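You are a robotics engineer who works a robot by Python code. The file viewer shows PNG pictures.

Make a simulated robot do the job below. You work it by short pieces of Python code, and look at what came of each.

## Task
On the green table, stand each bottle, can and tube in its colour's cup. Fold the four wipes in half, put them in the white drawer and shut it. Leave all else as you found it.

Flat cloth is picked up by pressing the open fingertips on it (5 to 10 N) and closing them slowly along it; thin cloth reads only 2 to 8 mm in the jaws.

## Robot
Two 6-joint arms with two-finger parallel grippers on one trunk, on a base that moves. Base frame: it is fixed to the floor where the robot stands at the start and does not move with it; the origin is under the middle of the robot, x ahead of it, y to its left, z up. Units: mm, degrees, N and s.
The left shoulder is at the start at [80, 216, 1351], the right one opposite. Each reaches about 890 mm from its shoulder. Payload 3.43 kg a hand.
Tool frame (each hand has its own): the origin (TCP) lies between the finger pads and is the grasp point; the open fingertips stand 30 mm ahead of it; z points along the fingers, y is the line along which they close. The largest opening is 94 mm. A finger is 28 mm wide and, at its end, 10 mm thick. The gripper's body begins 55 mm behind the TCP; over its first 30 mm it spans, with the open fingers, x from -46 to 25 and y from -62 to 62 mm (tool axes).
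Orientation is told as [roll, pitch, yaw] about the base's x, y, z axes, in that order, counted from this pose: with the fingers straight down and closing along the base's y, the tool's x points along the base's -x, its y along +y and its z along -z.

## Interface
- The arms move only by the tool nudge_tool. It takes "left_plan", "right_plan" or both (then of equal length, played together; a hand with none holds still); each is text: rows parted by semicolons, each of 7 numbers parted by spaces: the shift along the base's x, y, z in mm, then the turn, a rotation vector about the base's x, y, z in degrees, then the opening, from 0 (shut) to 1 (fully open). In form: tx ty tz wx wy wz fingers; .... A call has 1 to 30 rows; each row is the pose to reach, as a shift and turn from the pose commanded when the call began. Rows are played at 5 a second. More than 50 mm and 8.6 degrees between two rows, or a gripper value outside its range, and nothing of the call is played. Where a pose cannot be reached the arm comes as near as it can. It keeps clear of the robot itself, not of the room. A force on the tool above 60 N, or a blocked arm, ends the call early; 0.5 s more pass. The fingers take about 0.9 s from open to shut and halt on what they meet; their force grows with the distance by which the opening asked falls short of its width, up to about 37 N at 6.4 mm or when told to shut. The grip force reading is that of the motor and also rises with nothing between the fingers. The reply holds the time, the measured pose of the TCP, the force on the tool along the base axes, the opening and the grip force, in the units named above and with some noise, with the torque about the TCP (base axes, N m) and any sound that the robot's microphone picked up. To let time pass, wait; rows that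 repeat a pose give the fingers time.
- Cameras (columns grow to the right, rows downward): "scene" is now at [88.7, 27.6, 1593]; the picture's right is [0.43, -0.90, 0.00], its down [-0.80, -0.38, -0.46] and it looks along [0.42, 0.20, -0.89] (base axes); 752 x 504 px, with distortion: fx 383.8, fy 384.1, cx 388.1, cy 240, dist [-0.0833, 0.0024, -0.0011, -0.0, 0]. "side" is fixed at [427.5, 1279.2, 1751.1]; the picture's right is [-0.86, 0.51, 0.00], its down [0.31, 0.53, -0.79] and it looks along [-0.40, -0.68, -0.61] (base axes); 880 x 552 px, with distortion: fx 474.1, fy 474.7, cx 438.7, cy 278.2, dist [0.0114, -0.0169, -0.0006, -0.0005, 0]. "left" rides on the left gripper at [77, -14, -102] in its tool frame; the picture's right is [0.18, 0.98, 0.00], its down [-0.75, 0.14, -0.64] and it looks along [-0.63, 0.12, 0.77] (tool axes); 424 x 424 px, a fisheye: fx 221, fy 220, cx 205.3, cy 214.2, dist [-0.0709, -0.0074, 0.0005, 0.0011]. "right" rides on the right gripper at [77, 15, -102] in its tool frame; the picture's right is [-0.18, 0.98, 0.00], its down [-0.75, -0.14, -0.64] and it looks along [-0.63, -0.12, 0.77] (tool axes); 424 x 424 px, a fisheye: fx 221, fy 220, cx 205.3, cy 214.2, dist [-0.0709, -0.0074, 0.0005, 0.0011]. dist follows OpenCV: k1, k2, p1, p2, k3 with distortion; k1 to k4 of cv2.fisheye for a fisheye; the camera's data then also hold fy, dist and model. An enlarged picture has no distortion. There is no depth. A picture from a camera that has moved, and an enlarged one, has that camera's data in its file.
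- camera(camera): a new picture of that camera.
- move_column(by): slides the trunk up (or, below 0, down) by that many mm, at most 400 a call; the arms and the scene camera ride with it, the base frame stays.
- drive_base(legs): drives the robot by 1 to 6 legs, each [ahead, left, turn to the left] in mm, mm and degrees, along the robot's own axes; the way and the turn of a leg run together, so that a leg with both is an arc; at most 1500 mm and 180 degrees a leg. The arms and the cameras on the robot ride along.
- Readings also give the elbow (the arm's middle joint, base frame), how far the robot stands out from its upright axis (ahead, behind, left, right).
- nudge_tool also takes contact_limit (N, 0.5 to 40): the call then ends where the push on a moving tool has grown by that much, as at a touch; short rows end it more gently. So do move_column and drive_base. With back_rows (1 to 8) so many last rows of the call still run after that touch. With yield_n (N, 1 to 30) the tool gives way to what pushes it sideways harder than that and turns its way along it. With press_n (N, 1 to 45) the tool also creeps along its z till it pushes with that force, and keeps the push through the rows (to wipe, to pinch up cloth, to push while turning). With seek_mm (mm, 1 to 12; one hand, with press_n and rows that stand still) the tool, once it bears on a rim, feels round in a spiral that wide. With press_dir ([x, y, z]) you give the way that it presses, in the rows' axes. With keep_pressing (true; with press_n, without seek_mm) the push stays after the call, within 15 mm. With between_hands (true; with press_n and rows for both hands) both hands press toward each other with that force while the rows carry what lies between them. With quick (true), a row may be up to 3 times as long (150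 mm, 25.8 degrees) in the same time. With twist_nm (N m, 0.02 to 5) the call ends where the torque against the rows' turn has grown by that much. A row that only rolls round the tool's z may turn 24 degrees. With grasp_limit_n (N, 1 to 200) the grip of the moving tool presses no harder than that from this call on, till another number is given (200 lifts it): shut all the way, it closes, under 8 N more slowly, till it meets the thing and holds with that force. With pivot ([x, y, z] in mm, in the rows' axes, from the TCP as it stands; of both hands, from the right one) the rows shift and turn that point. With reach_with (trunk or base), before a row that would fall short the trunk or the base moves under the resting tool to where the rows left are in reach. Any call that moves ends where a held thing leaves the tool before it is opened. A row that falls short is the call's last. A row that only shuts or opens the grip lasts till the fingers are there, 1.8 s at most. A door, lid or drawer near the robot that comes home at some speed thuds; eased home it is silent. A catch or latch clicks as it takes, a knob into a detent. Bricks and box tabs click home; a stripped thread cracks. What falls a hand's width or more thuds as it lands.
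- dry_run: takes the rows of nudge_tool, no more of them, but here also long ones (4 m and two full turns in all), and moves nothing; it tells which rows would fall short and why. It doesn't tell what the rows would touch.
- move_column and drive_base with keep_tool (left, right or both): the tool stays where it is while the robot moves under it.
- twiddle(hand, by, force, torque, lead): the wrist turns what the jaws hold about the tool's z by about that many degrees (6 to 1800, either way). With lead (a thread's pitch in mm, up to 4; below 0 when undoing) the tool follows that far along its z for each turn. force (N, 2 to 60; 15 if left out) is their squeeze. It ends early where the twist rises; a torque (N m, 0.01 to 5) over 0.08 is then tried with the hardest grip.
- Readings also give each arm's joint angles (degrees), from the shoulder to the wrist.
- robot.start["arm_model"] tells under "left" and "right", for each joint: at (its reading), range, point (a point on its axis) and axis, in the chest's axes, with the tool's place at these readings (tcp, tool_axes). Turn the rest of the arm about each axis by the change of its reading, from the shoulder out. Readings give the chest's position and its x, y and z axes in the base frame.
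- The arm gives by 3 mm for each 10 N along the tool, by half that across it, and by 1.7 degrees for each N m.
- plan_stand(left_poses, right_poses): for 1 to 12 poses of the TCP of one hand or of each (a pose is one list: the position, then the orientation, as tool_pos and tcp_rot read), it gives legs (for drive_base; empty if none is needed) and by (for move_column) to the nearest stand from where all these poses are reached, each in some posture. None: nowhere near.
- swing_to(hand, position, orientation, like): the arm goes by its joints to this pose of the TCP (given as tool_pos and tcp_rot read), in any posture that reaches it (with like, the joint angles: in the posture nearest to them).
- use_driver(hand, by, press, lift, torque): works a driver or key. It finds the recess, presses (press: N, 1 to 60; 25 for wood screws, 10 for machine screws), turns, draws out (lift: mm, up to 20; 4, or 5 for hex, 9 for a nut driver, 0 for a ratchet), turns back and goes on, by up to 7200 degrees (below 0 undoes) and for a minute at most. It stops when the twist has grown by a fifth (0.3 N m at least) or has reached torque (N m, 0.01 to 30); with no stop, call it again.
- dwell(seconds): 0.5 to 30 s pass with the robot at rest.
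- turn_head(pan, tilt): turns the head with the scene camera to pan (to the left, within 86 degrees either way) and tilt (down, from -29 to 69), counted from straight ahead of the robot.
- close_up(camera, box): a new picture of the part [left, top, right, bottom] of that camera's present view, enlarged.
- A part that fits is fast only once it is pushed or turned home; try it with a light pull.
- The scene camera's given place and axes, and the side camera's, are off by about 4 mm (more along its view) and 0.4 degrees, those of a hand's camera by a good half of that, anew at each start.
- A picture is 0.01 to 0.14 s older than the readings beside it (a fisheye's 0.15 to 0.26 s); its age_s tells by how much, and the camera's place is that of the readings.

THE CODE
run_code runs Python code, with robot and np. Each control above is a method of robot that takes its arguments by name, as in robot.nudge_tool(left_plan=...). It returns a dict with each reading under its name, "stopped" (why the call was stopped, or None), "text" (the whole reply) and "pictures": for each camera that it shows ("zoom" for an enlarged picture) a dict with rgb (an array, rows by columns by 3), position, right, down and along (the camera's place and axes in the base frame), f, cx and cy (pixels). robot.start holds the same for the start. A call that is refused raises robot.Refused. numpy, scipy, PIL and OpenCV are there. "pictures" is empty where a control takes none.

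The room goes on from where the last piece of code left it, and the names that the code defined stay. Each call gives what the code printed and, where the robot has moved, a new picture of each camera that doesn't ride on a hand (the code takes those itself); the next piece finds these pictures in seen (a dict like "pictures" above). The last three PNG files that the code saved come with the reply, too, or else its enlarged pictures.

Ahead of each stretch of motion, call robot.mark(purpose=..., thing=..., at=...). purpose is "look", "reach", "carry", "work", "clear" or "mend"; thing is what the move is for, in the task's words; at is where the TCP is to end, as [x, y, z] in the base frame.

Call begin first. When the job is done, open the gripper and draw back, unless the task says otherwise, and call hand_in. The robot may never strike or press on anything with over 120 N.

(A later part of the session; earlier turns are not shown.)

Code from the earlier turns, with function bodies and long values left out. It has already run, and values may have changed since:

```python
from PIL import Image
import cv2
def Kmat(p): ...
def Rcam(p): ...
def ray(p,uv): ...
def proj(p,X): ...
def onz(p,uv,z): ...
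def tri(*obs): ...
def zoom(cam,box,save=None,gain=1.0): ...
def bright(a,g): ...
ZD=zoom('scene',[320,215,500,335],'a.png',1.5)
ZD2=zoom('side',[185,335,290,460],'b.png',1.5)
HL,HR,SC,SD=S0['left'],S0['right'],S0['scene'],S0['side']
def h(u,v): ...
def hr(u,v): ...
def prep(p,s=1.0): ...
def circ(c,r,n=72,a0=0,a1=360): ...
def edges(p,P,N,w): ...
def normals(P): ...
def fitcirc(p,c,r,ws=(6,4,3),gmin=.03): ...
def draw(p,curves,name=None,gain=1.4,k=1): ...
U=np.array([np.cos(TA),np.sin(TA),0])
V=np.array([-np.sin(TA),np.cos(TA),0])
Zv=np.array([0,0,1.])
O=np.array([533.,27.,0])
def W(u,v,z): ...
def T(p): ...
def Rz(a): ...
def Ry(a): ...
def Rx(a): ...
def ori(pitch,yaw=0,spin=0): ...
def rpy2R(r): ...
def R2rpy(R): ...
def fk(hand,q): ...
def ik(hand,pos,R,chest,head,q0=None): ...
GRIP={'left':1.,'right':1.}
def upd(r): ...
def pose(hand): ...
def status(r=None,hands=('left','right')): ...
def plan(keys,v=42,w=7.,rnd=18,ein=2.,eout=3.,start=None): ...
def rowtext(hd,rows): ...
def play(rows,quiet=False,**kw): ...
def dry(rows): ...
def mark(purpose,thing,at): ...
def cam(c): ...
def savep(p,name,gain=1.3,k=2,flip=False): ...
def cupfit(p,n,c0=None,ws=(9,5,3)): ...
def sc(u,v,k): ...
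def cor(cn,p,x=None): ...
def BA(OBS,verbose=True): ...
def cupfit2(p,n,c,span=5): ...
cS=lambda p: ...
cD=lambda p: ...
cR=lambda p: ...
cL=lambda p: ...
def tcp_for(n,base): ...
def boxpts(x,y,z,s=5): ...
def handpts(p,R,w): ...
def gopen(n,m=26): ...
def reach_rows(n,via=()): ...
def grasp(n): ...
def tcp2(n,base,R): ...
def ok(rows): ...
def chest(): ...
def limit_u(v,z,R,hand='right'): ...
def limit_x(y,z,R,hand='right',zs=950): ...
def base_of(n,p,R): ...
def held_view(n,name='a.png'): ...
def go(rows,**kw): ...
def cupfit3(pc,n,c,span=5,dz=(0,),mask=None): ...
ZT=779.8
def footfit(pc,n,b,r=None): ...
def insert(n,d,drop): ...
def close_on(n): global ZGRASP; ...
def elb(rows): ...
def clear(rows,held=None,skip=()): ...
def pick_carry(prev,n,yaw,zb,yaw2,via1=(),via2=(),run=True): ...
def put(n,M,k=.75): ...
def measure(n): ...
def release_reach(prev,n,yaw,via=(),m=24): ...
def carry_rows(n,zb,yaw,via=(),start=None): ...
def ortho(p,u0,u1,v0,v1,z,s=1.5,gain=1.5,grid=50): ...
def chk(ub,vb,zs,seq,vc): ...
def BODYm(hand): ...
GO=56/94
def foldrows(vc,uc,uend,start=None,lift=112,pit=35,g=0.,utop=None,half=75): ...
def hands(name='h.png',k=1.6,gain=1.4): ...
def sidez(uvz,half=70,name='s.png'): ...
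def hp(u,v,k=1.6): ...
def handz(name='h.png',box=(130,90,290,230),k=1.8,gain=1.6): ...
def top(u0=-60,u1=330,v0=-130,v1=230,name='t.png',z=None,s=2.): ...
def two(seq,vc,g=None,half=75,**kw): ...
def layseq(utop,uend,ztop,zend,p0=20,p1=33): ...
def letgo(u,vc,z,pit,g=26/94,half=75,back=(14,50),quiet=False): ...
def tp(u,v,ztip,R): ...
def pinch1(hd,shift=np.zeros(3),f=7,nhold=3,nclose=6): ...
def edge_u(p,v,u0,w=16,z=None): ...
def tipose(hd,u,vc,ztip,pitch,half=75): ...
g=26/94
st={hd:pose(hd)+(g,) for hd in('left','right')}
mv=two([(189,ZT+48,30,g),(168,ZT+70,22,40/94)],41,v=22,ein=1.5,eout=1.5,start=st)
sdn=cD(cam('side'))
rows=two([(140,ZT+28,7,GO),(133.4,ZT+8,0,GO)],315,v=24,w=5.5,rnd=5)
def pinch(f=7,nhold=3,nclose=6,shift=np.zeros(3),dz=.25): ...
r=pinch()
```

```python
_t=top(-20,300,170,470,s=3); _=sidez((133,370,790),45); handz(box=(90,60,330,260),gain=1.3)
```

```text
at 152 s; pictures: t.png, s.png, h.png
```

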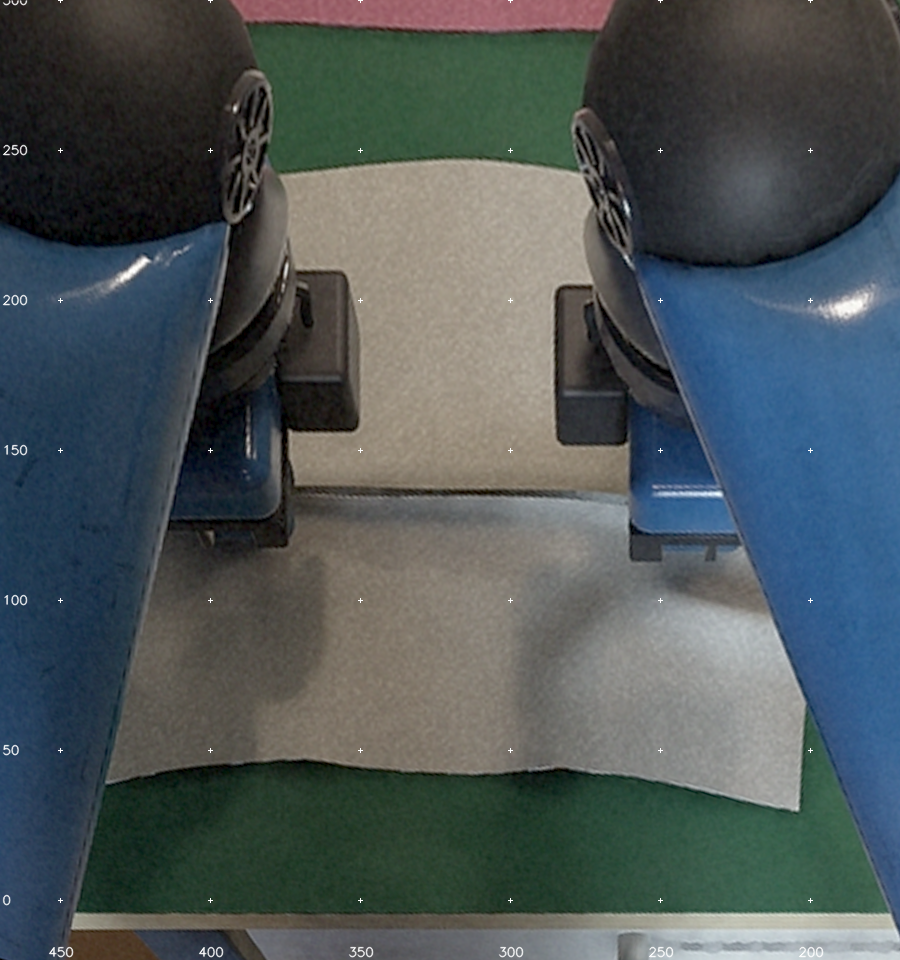

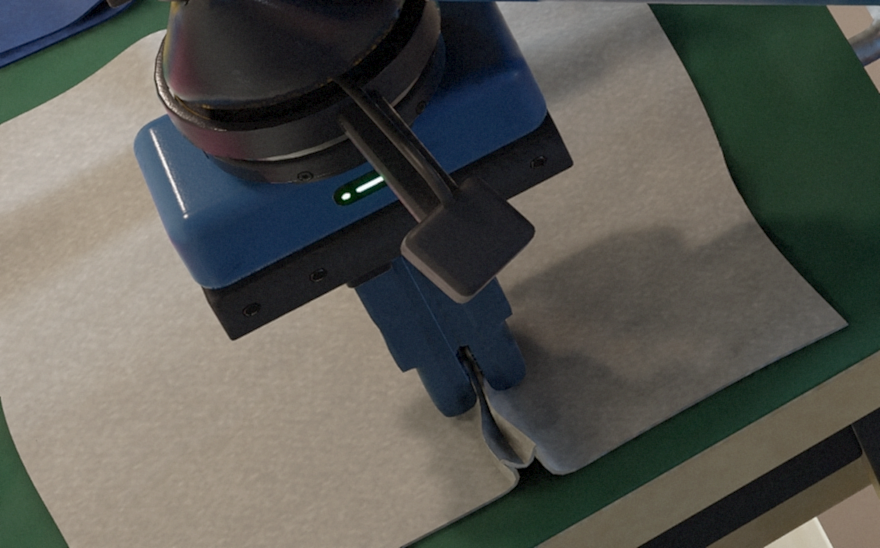

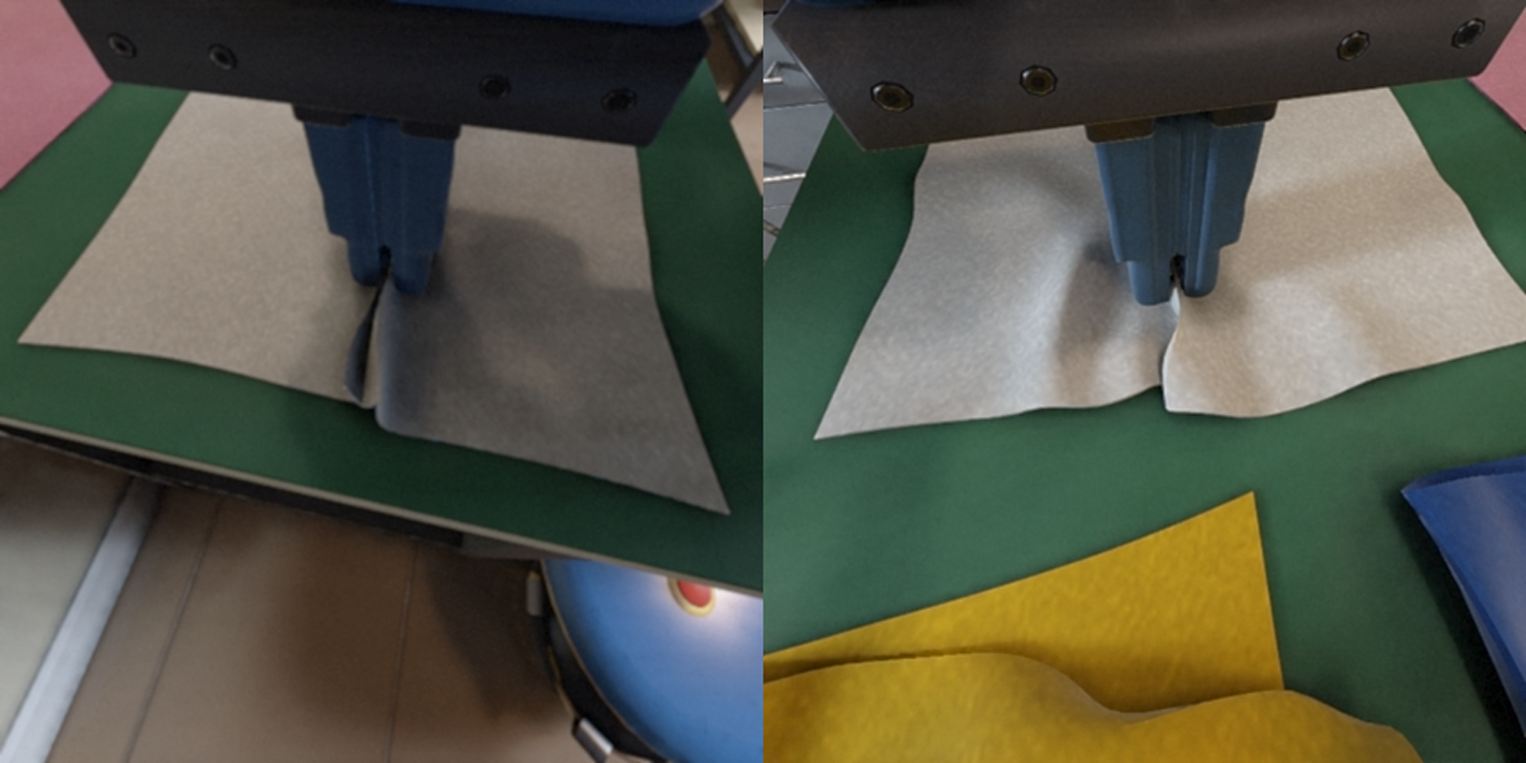

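```python
DU={'left':1.,'right':-1.}
rows=two([(137,ZT+50,12),(152,ZT+102,22),(180,ZT+120,26)],315,0.,v=24,w=5,rnd=10); print(len(rows['left']))
mark('work','white wipe',rows['right'][-1][0]); r=go(rows)
handz(box=(130,50,290,210),gain=1.3); _=sidez((180,420,830),55)
```

```text
9
t 154.6 stopped: None chest [-270.3  292.4 1285.8]
  left uvz [169.  390.1 924.6] rot [25.4, 0.0, -80.7] F [-0.8, -1.8, -1.3] w 2.6 gf 37.2 q [-23.4, -0.2, 0.0, 132.5, -10.5, -108.5, -71.8]
  right uvz [166.2 239.9 924.5] rot [-25.5, -0.3, 99.4] F [-0.8, 2.8, -0.7] w 2.4 gf 37.1 q [-31.2, 2.5, 0.0, 129.4, -13.3, -109.0, -65.9]
at 156 s; pictures: scene, side, h.png, s.png
```

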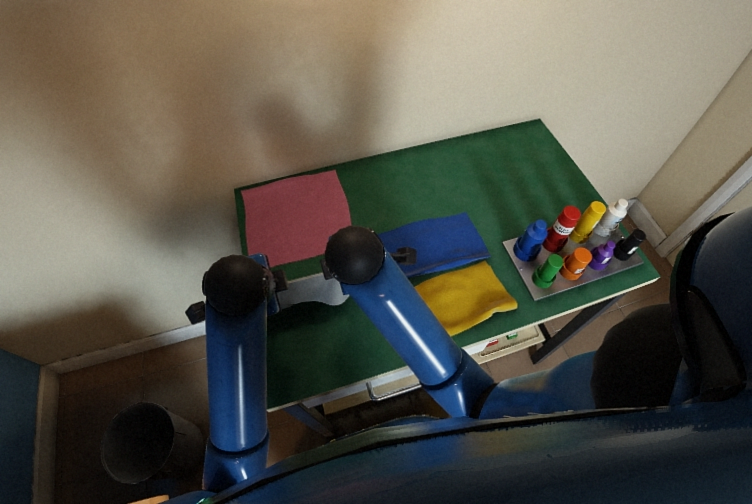

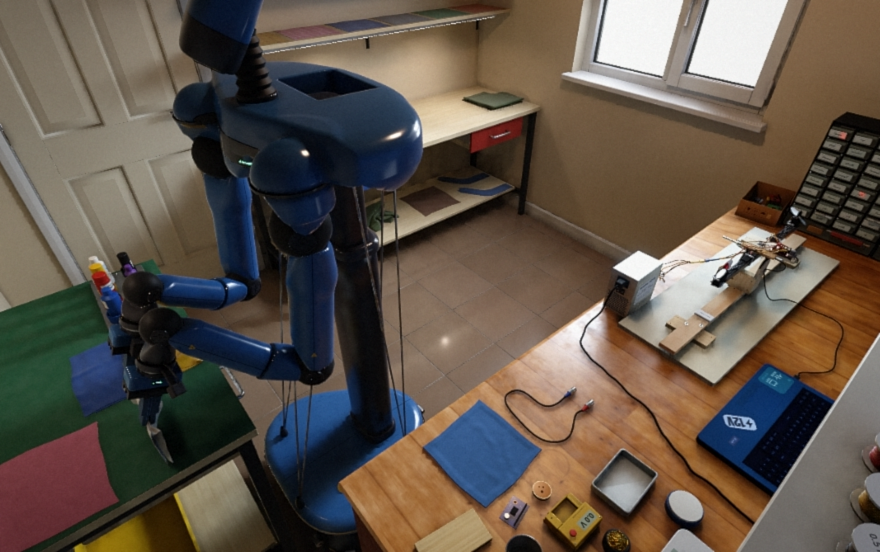

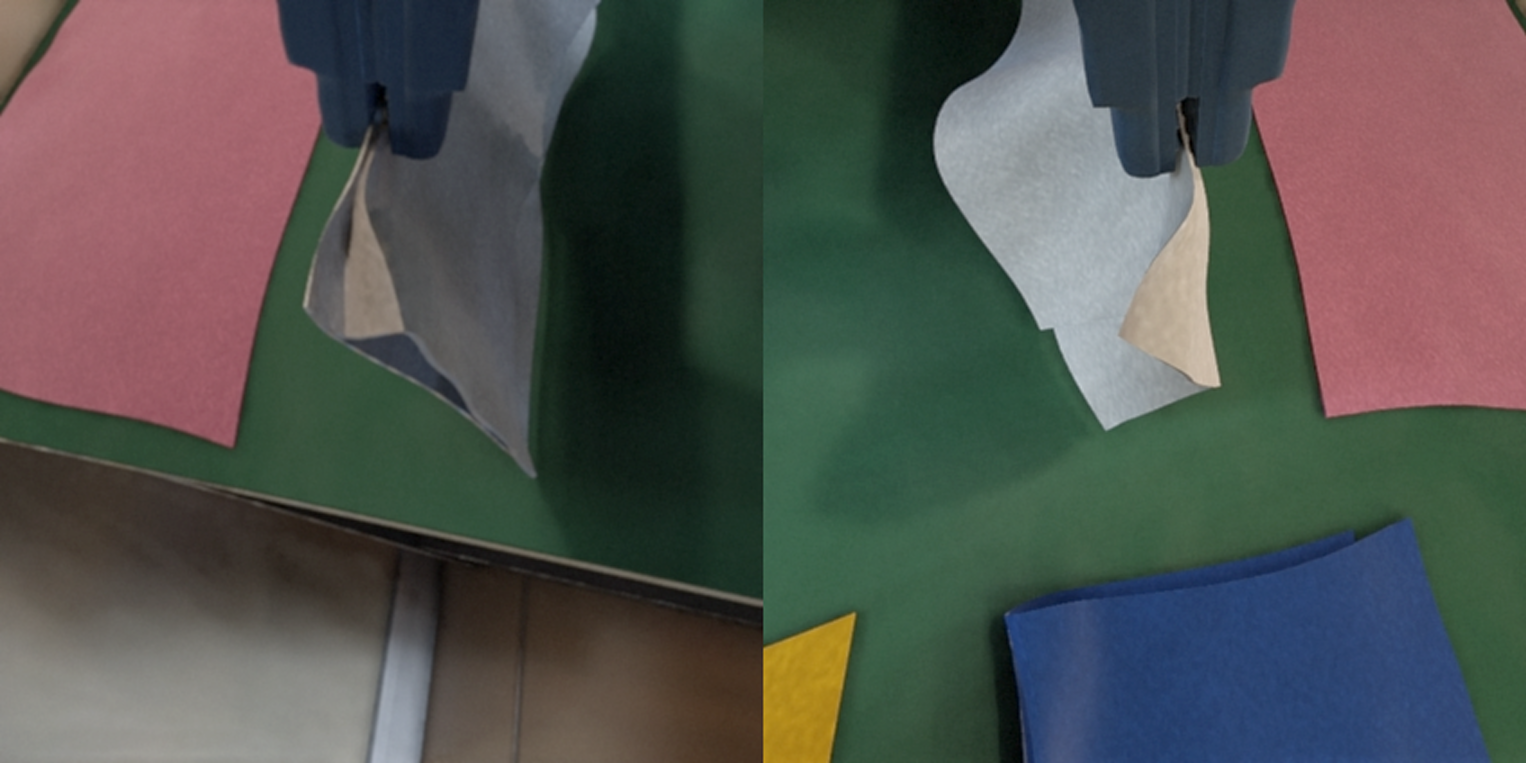

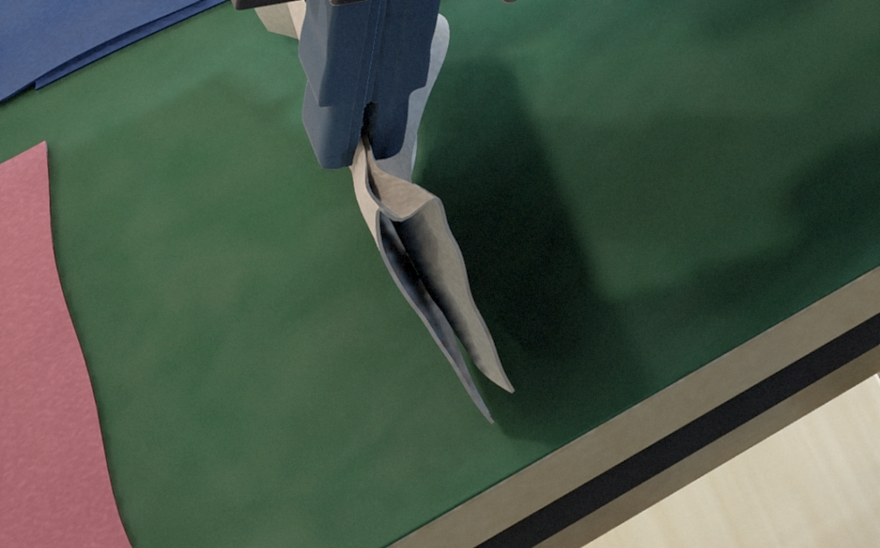

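```python
rows=two(layseq(180,44,ZT+112,ZT+17,26,33),315,0.,v=20,w=4,rnd=6)
mark('work','white wipe',rows['right'][-1][0]); r=go(rows)
handz(box=(130,50,290,210),gain=1.3); _=sidez((90,380,790),60); _t=top(-20,300,170,470,s=3)
```

```text
t 158.5 stopped: None chest [-270.5  292.5 1285.8]
  left uvz [ 28.4 390.1 822.2] rot [33.1, -0.1, -80.9] F [0.7, -2.1, 0.3] w 2.6 gf 37.1 q [-47.7, -31.7, 0.0, 134.8, -24.1, -80.2, -43.1]
  right uvz [ 26.6 240.4 822. ] rot [-32.9, 0.3, 99.0] F [0.2, 2.4, -0.6] w 2.4 gf 37.7 q [-57.3, -24.9, 0.0, 131.1, -27.4, -87.5, -35.9]
at 158 s; pictures: scene, side, h.png, s.png, t.png
```

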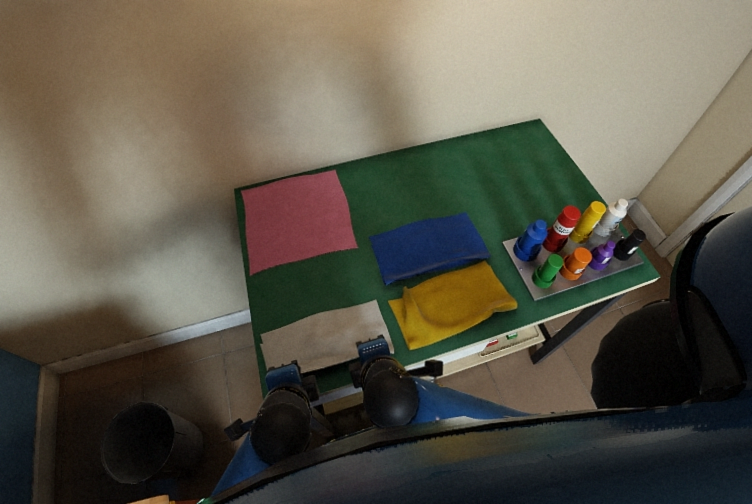

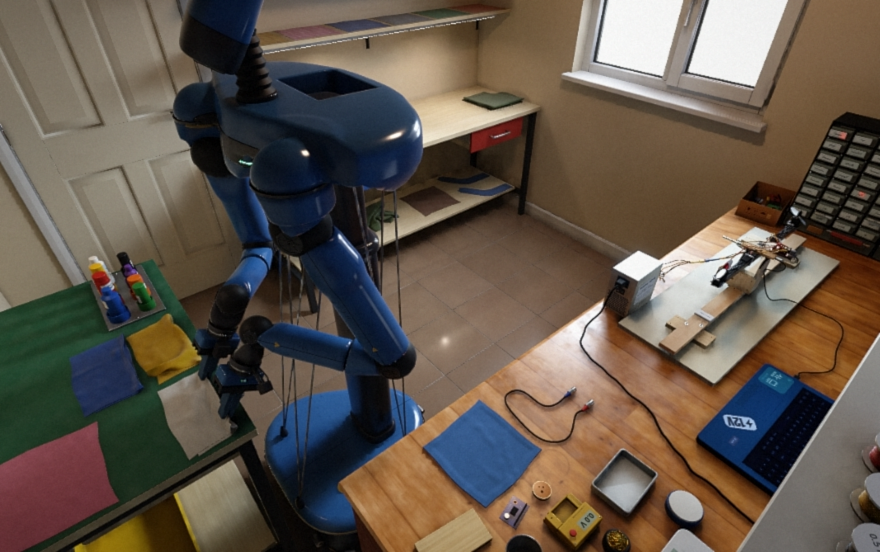

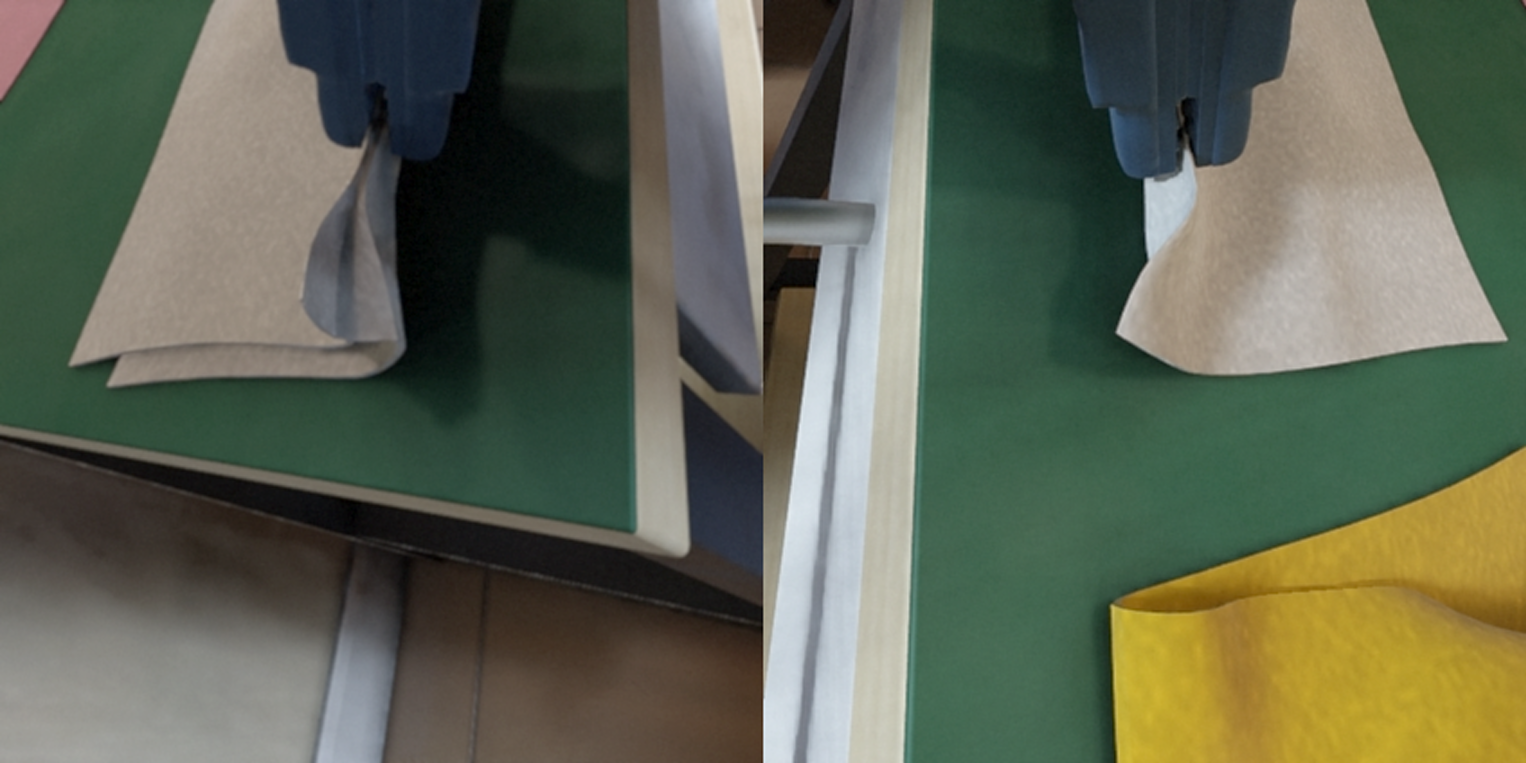

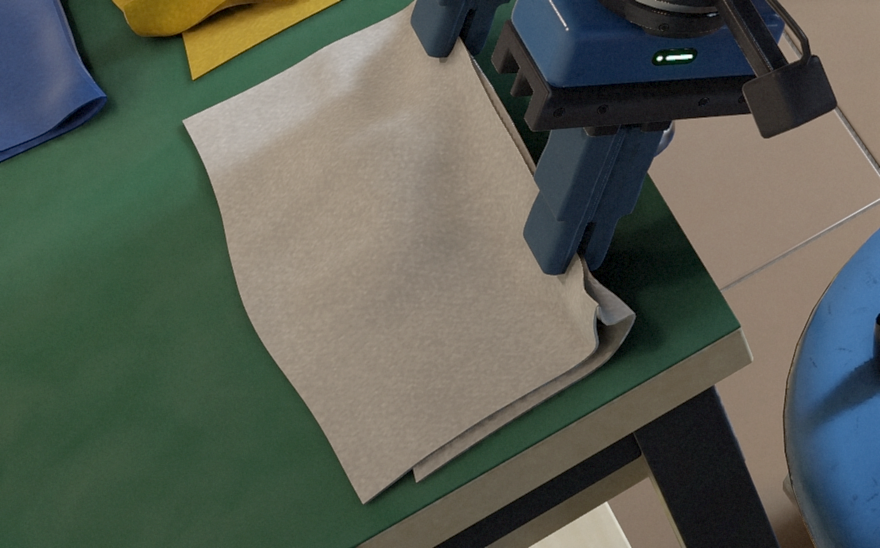

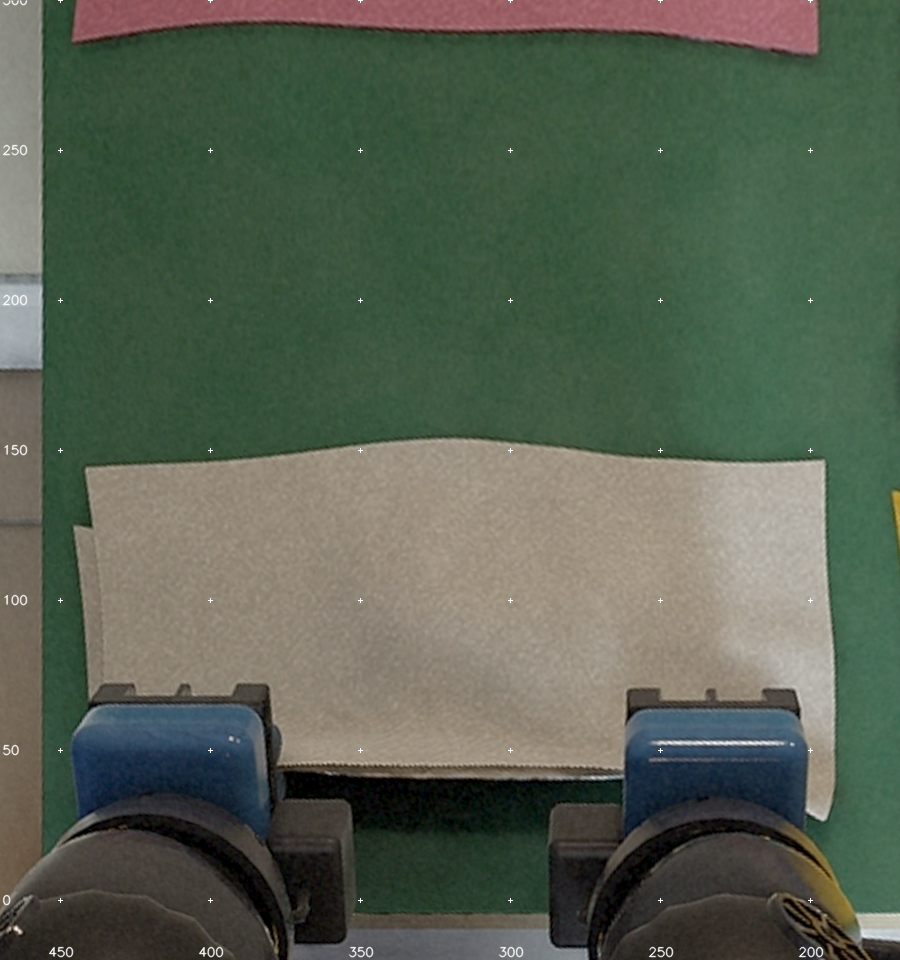

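```python
g=26/94; st={hd:pose(hd)+(g,) for hd in('left','right')}
a=two([(32,ZT+62,30,g)],315,v=22,ein=1.5,eout=1,start=st)
DU={'left':2.3,'right':-2.3}
mv=two([(34,ZT+58,31,g),(110,ZT+85,26,.4),(370,ZT+55,7,GO),(405.2,ZT+9,0,GO)],315,v=38,w=5,ein=2.5,eout=3,rnd=16,start=st)
rows={hd:[st[hd]]+mv[hd] for hd in st}; print(len(rows['left']),ok(rows))
mark('clear','white wipe',pose('right')[0]); play({hd:[st[hd]] for hd in st},quiet=True)
mark('reach','pink wipe',mv['right'][-1][0]); r=go(mv)
mark('work','pink wipe',pose('right')[0]-Zv*7); r=pinch(nclose=9,f=6.5)
handz(gain=1.6); _t=top(-20,300,170,470,s=3)
```

```text
16 (True, 'every row is in reach')
t 162.7 stopped: None chest [-270.3  292.5 1285.8]
  left uvz [407.4 389.9 818.3] rot [0.2, 0.1, -80.6] F [0.5, 0.0, 1.5] w 56.6 gf 0.1 q [-11.1, 47.3, 0.0, 41.5, -0.1, -88.6, -78.6]
  right uvz [403.4 240.4 819. ] rot [-0.2, 0.1, 99.4] F [0.0, 1.1, -0.3] w 56.4 gf 0.1 q [-15.5, 49.8, 0.0, 36.7, -0.2, -86.4, -74.6]
t 171.1 stopped: None chest [-271.9  292.5 1285.8]
  left uvz [406.8 390.  811.5] rot [0.3, -0.1, -80.6] F [1.4, -0.3, 5.6] w 8.4 gf 21.0 q [-11.1, 47.8, 0.0, 39.1, 0.0, -86.7, -78.7]
  right uvz [404.4 241.3 811.6] rot [-0.6, -0.2, 99.4] F [0.7, 1.3, 6.6] w 3.6 gf 4.6 q [-15.5, 50.8, 0.0, 33.2, 0.1, -83.5, -74.8]
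at 171 s; pictures: scene, side, h.png, t.png
```

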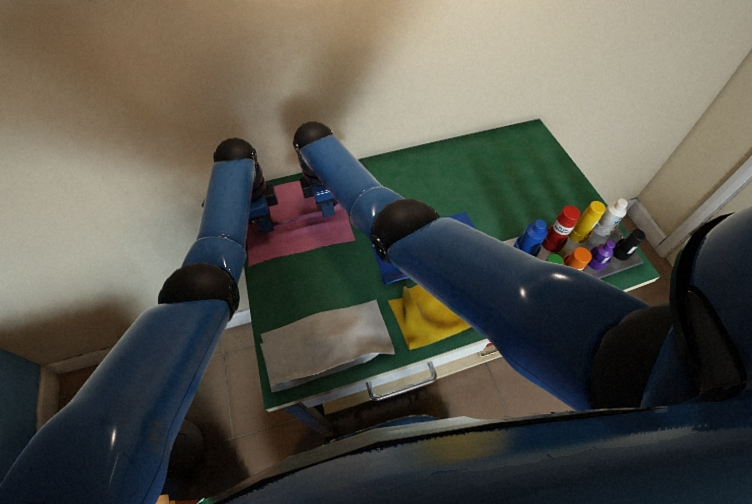

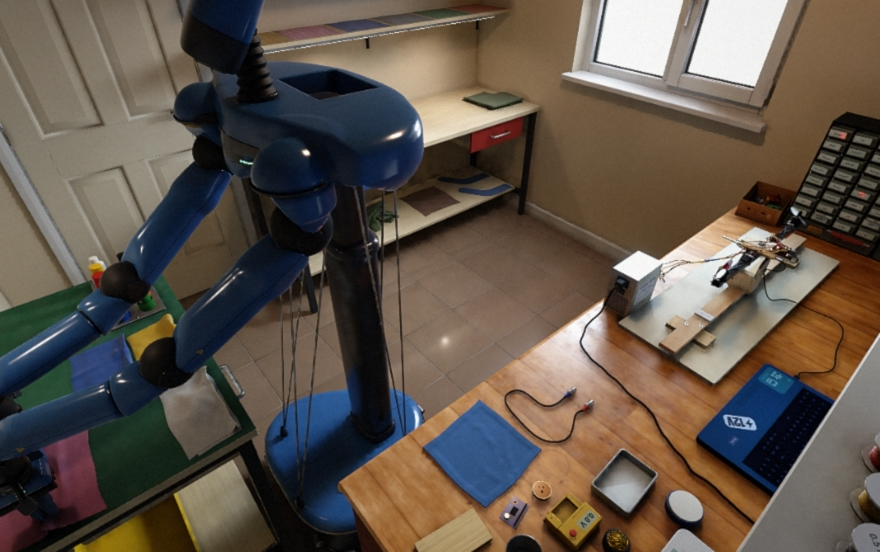

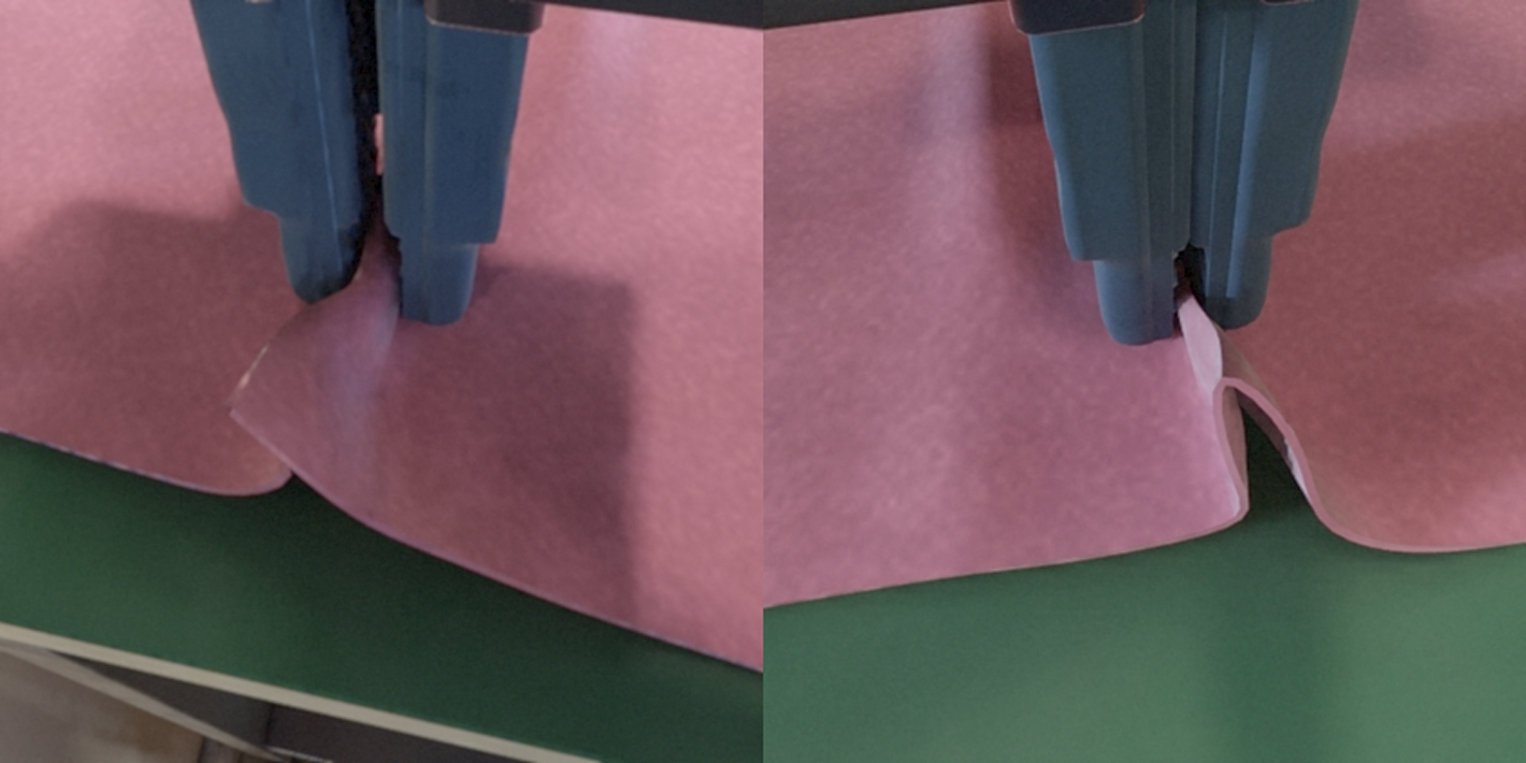

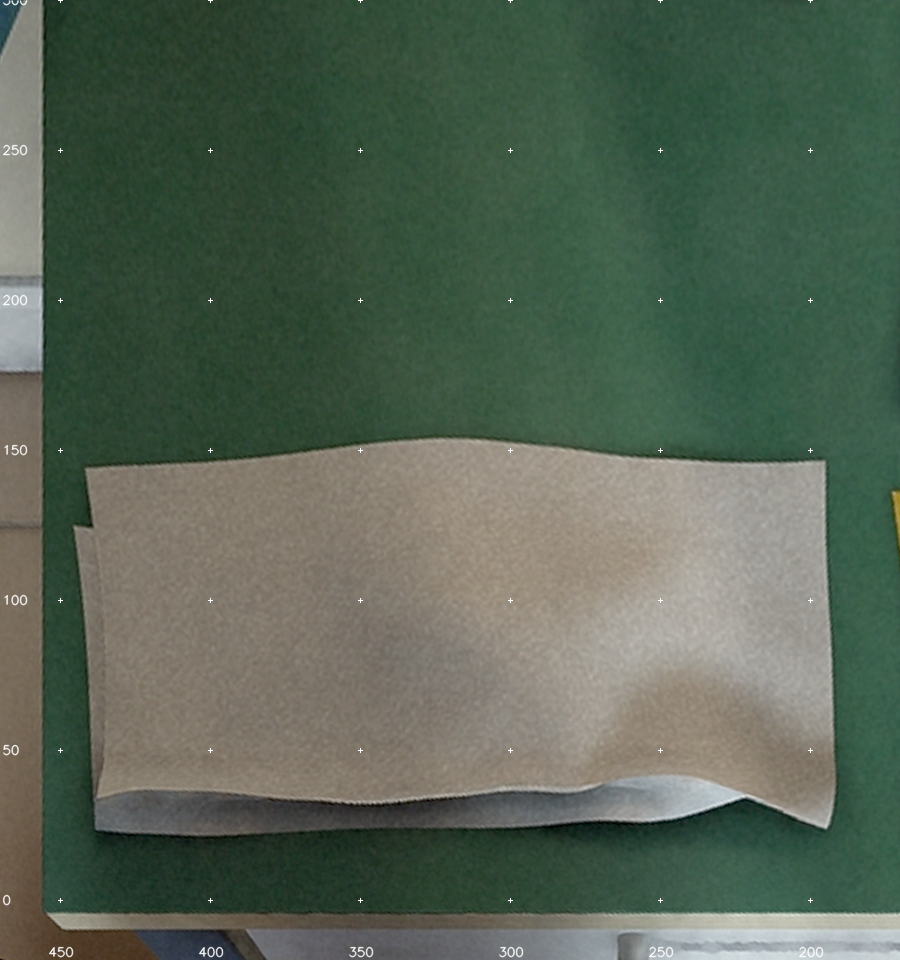

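```python
_t=top(270,560,170,470,s=3); handz(box=(80,70,340,260),gain=1.3)
```

```text
at 171 s; pictures: t.png, h.png
```

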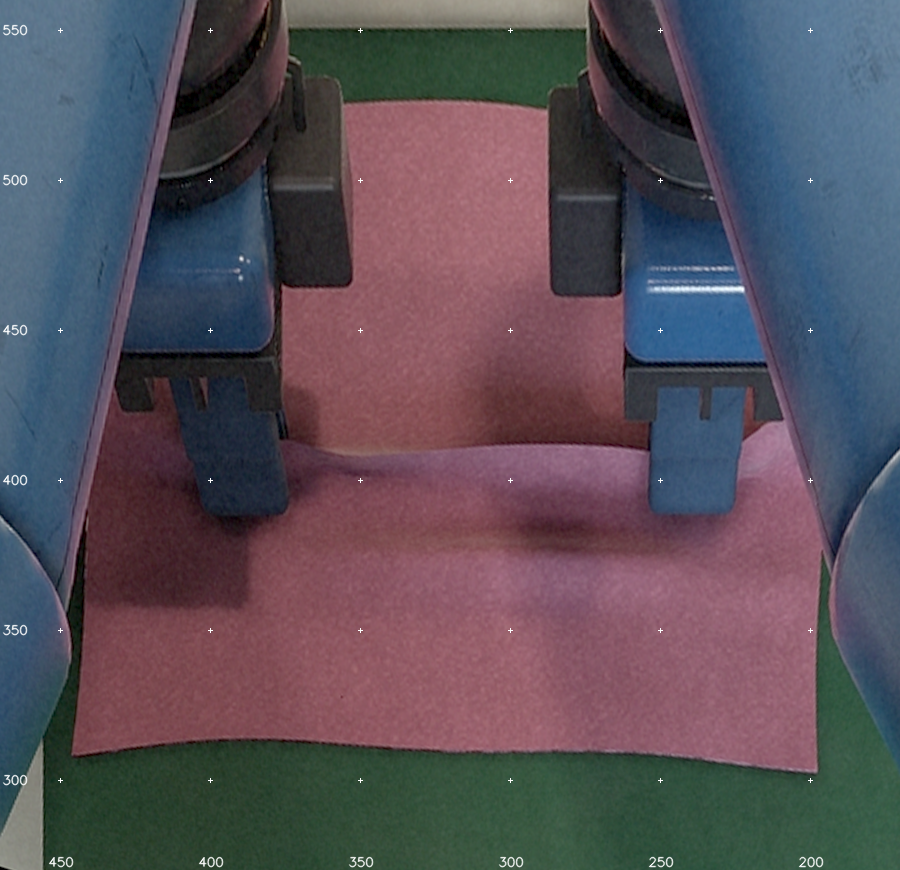

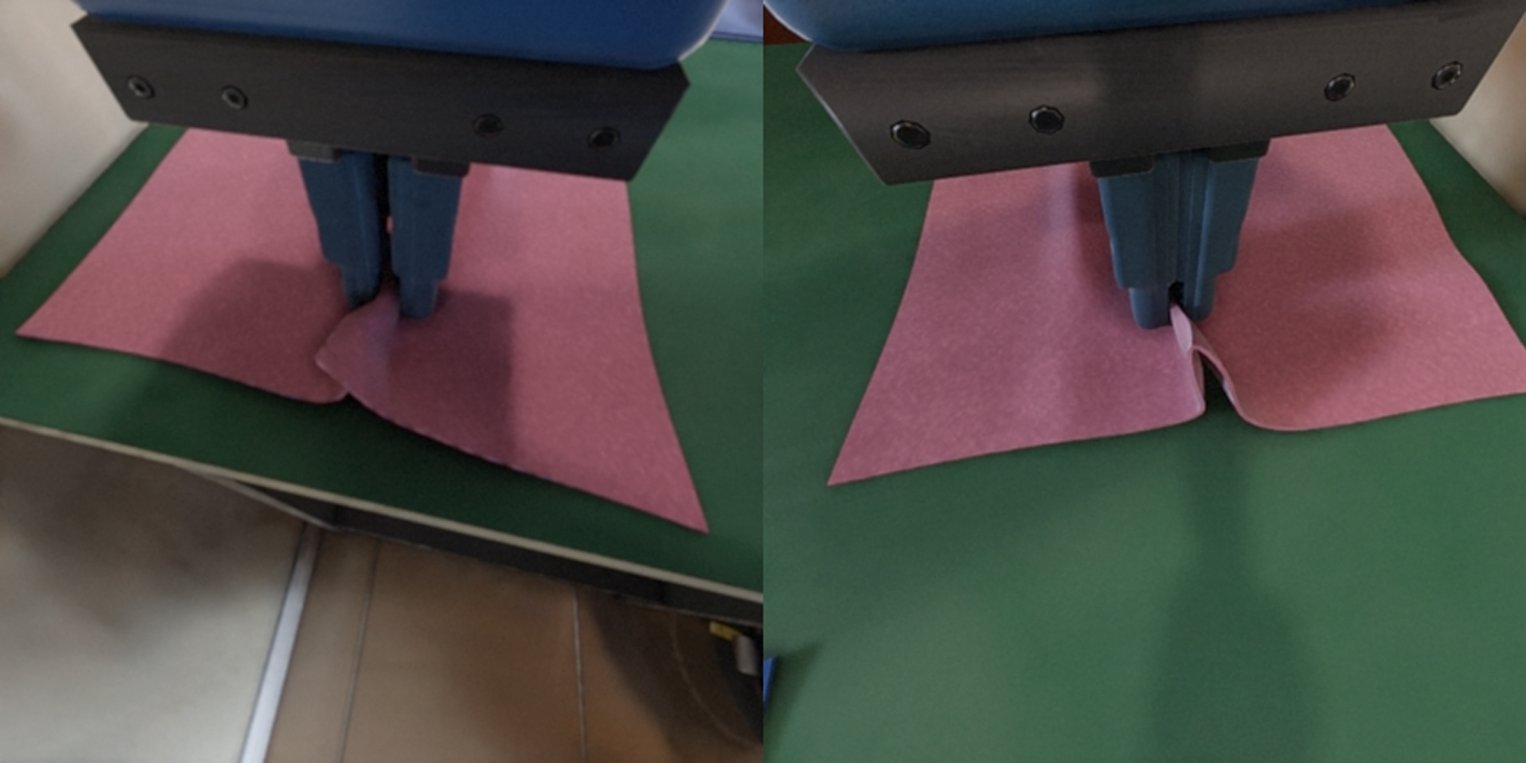

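```python
DU={'left':1.,'right':-1.}
seq=[(405,ZT+62,6),(403,ZT+124,15),(348,ZT+118,19)]+layseq(338,200,ZT+116,ZT+20,20,33)
rows=two(seq,315,0.,v=21,w=4,rnd=9)
mark('work','pink wipe',rows['right'][-1][0]); r=go(rows)
handz(box=(130,50,290,210),gain=1.3); _=sidez((240,380,790),60); _t=top(100,400,170,470,s=3)
```

```text
t 175.8 stopped: None chest [-270.4  292.5 1285.8]
  left uvz [185.  390.  821.3] rot [32.5, 0.1, -80.7] F [0.7, -0.4, -0.2] w 2.4 gf 37.4 q [-24.0, -9.2, 0.0, 118.9, -12.9, -79.8, -67.0]
  right uvz [181.1 239.4 820.6] rot [-32.4, 0.1, 99.2] F [0.9, 0.4, -1.0] w 2.2 gf 37.2 q [-32.0, -6.3, 0.0, 116.0, -16.7, -81.8, -59.8]
at 176 s; pictures: scene, side, h.png, s.png, t.png
```

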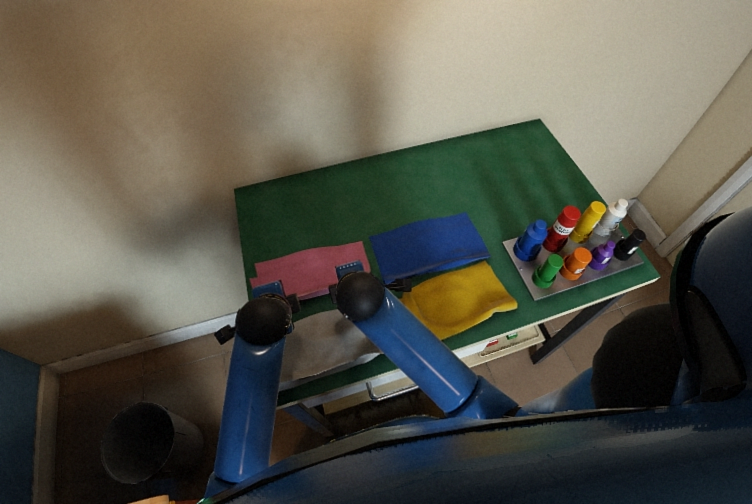

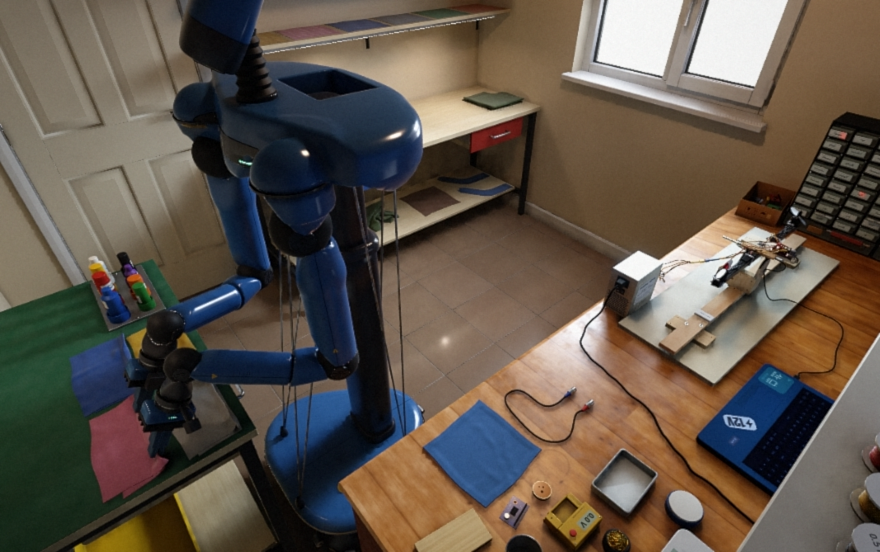

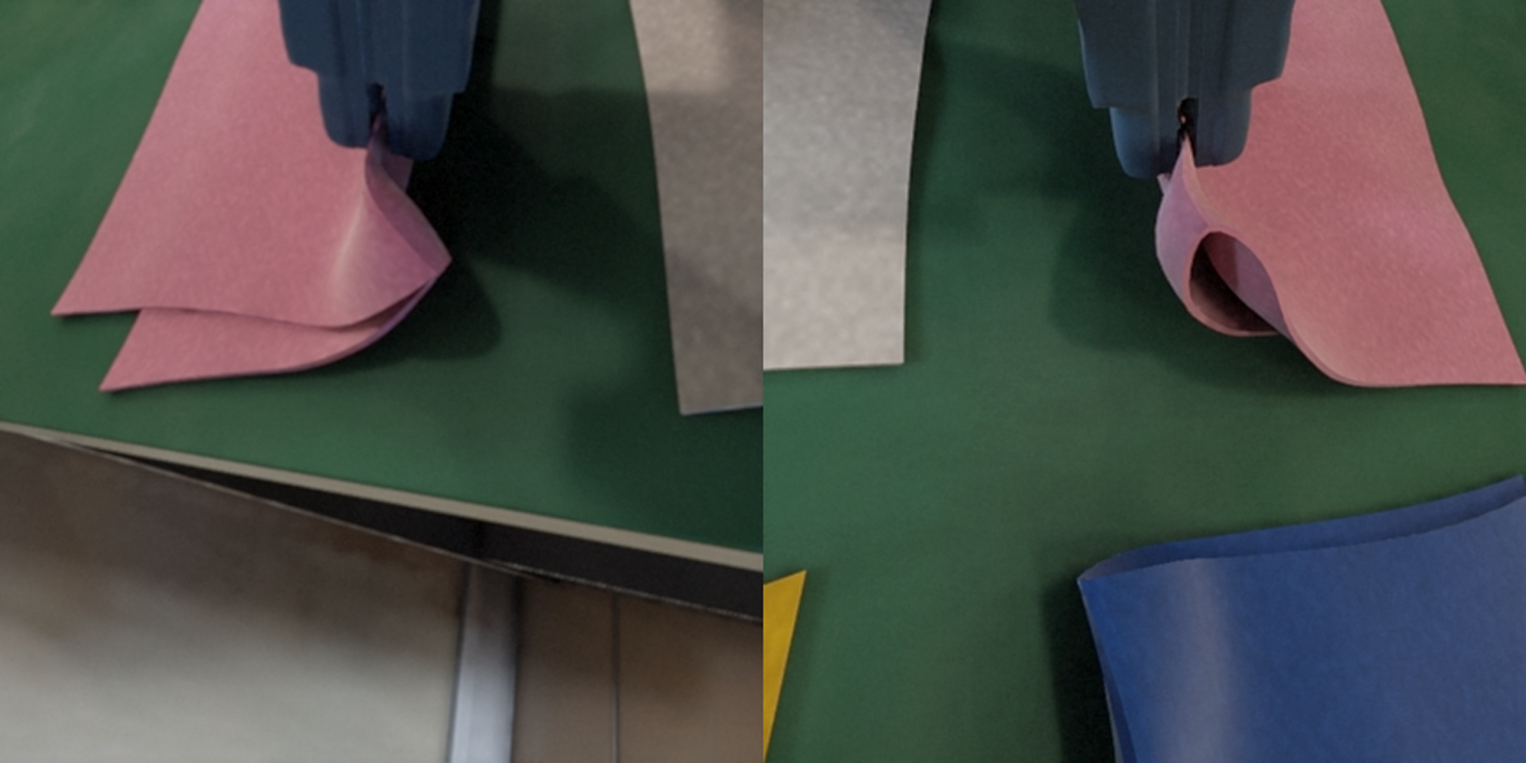

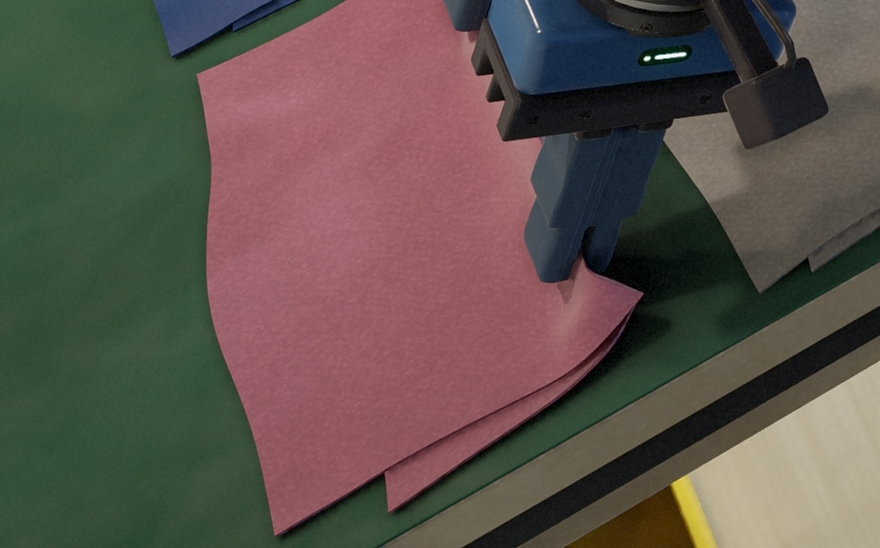

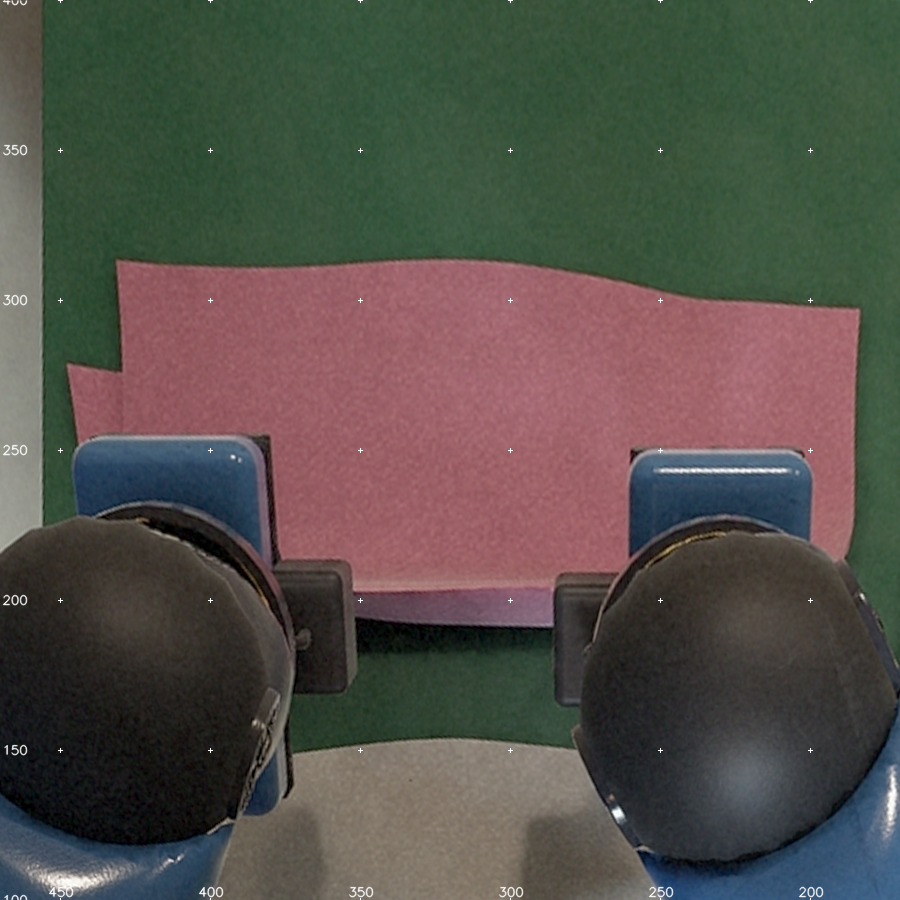

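```python
ZH=zoom('scene',[345,345,465,425],'a.png',1.5)
cHL=HL; cHR=cR(HR); cZD=cS(ZD); cZD2=cD(ZD2)
for nm,ob in [('mountL',[(cHR,hr(1628,355)),(cZD,(201,110))]),('mountR',[(cHR,hr(1522,388)),(cZD,(411,165))]),
  ('cornL',[(cHR,hr(1628,323)),(cZD,(188,157)),(cZD2,(463,256))]),('cornR',[(cHR,hr(1524,350)),(cZD,(393,211)),(cZD2,(388,137))]),
  ('bottomR',[(cHR,hr(1351,383)),(cZD,(618,261))]),('bottomL',[(cHL,h(504,324)),(cHR,hr(1660,306))])]:
    x,e=tri(*ob); print(nm,T(x),e)
def front(p,u,v0,v1,z0,z1,s=2.2,gain=1.4):
    zs=np.arange(z1,z0,-1/s); vs=np.arange(v1,v0,-1/s); Vv,Zz=np.meshgrid(vs,zs)
    P=O+u*U+Vv[...,None]*V+Zz[...,None]*Zv; uv=proj(p,P.reshape(-1,3)).reshape(*Zz.shape,2).astype(np.float32)
    im=np.ascontiguousarray(bright(cv2.remap(p['rgb'],uv[...,0],uv[...,1],cv2.INTER_CUBIC),gain))
    for z in range(600,801,25):
        cv2.putText(im,str(z),(2,int((z1-z)*s)+4),0,.42,(255,255,0),1,cv2.LINE_AA)
        for v in range(-50,501,50): cv2.drawMarker(im,(int((v1-v)*s),int((z1-z)*s)),(255,255,0),0,5,1)
    for v in range(-50,501,50): cv2.putText(im,str(v),(int((v1-v)*s)-12,im.shape[0]-4),0,.42,(255,255,0),1,cv2.LINE_AA)
    return im
Image.fromarray(np.concatenate([front(cZD,0,-60,480,590,800),front(cL(HL),0,-60,480,590,800)],0)).save('b.png')
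```

```text
mountL [  3.8 256.4 693.7] [0.6 0.6]
mountR [  4.2 117.5 692.1] [0.3 0.3]
cornL [-29.6 254.5 690.3] [1.2 1.1 0.2]
cornR [-29.1 121.5 687.5] [0.9 1.8 0.9]
bottomR [ 11.1 -25.8 613.5] [2.5 2.5]
bottomL [ 12.  408.3 618.4] [0.7 0.7]
at 176 s; pictures: a.png, b.png
```

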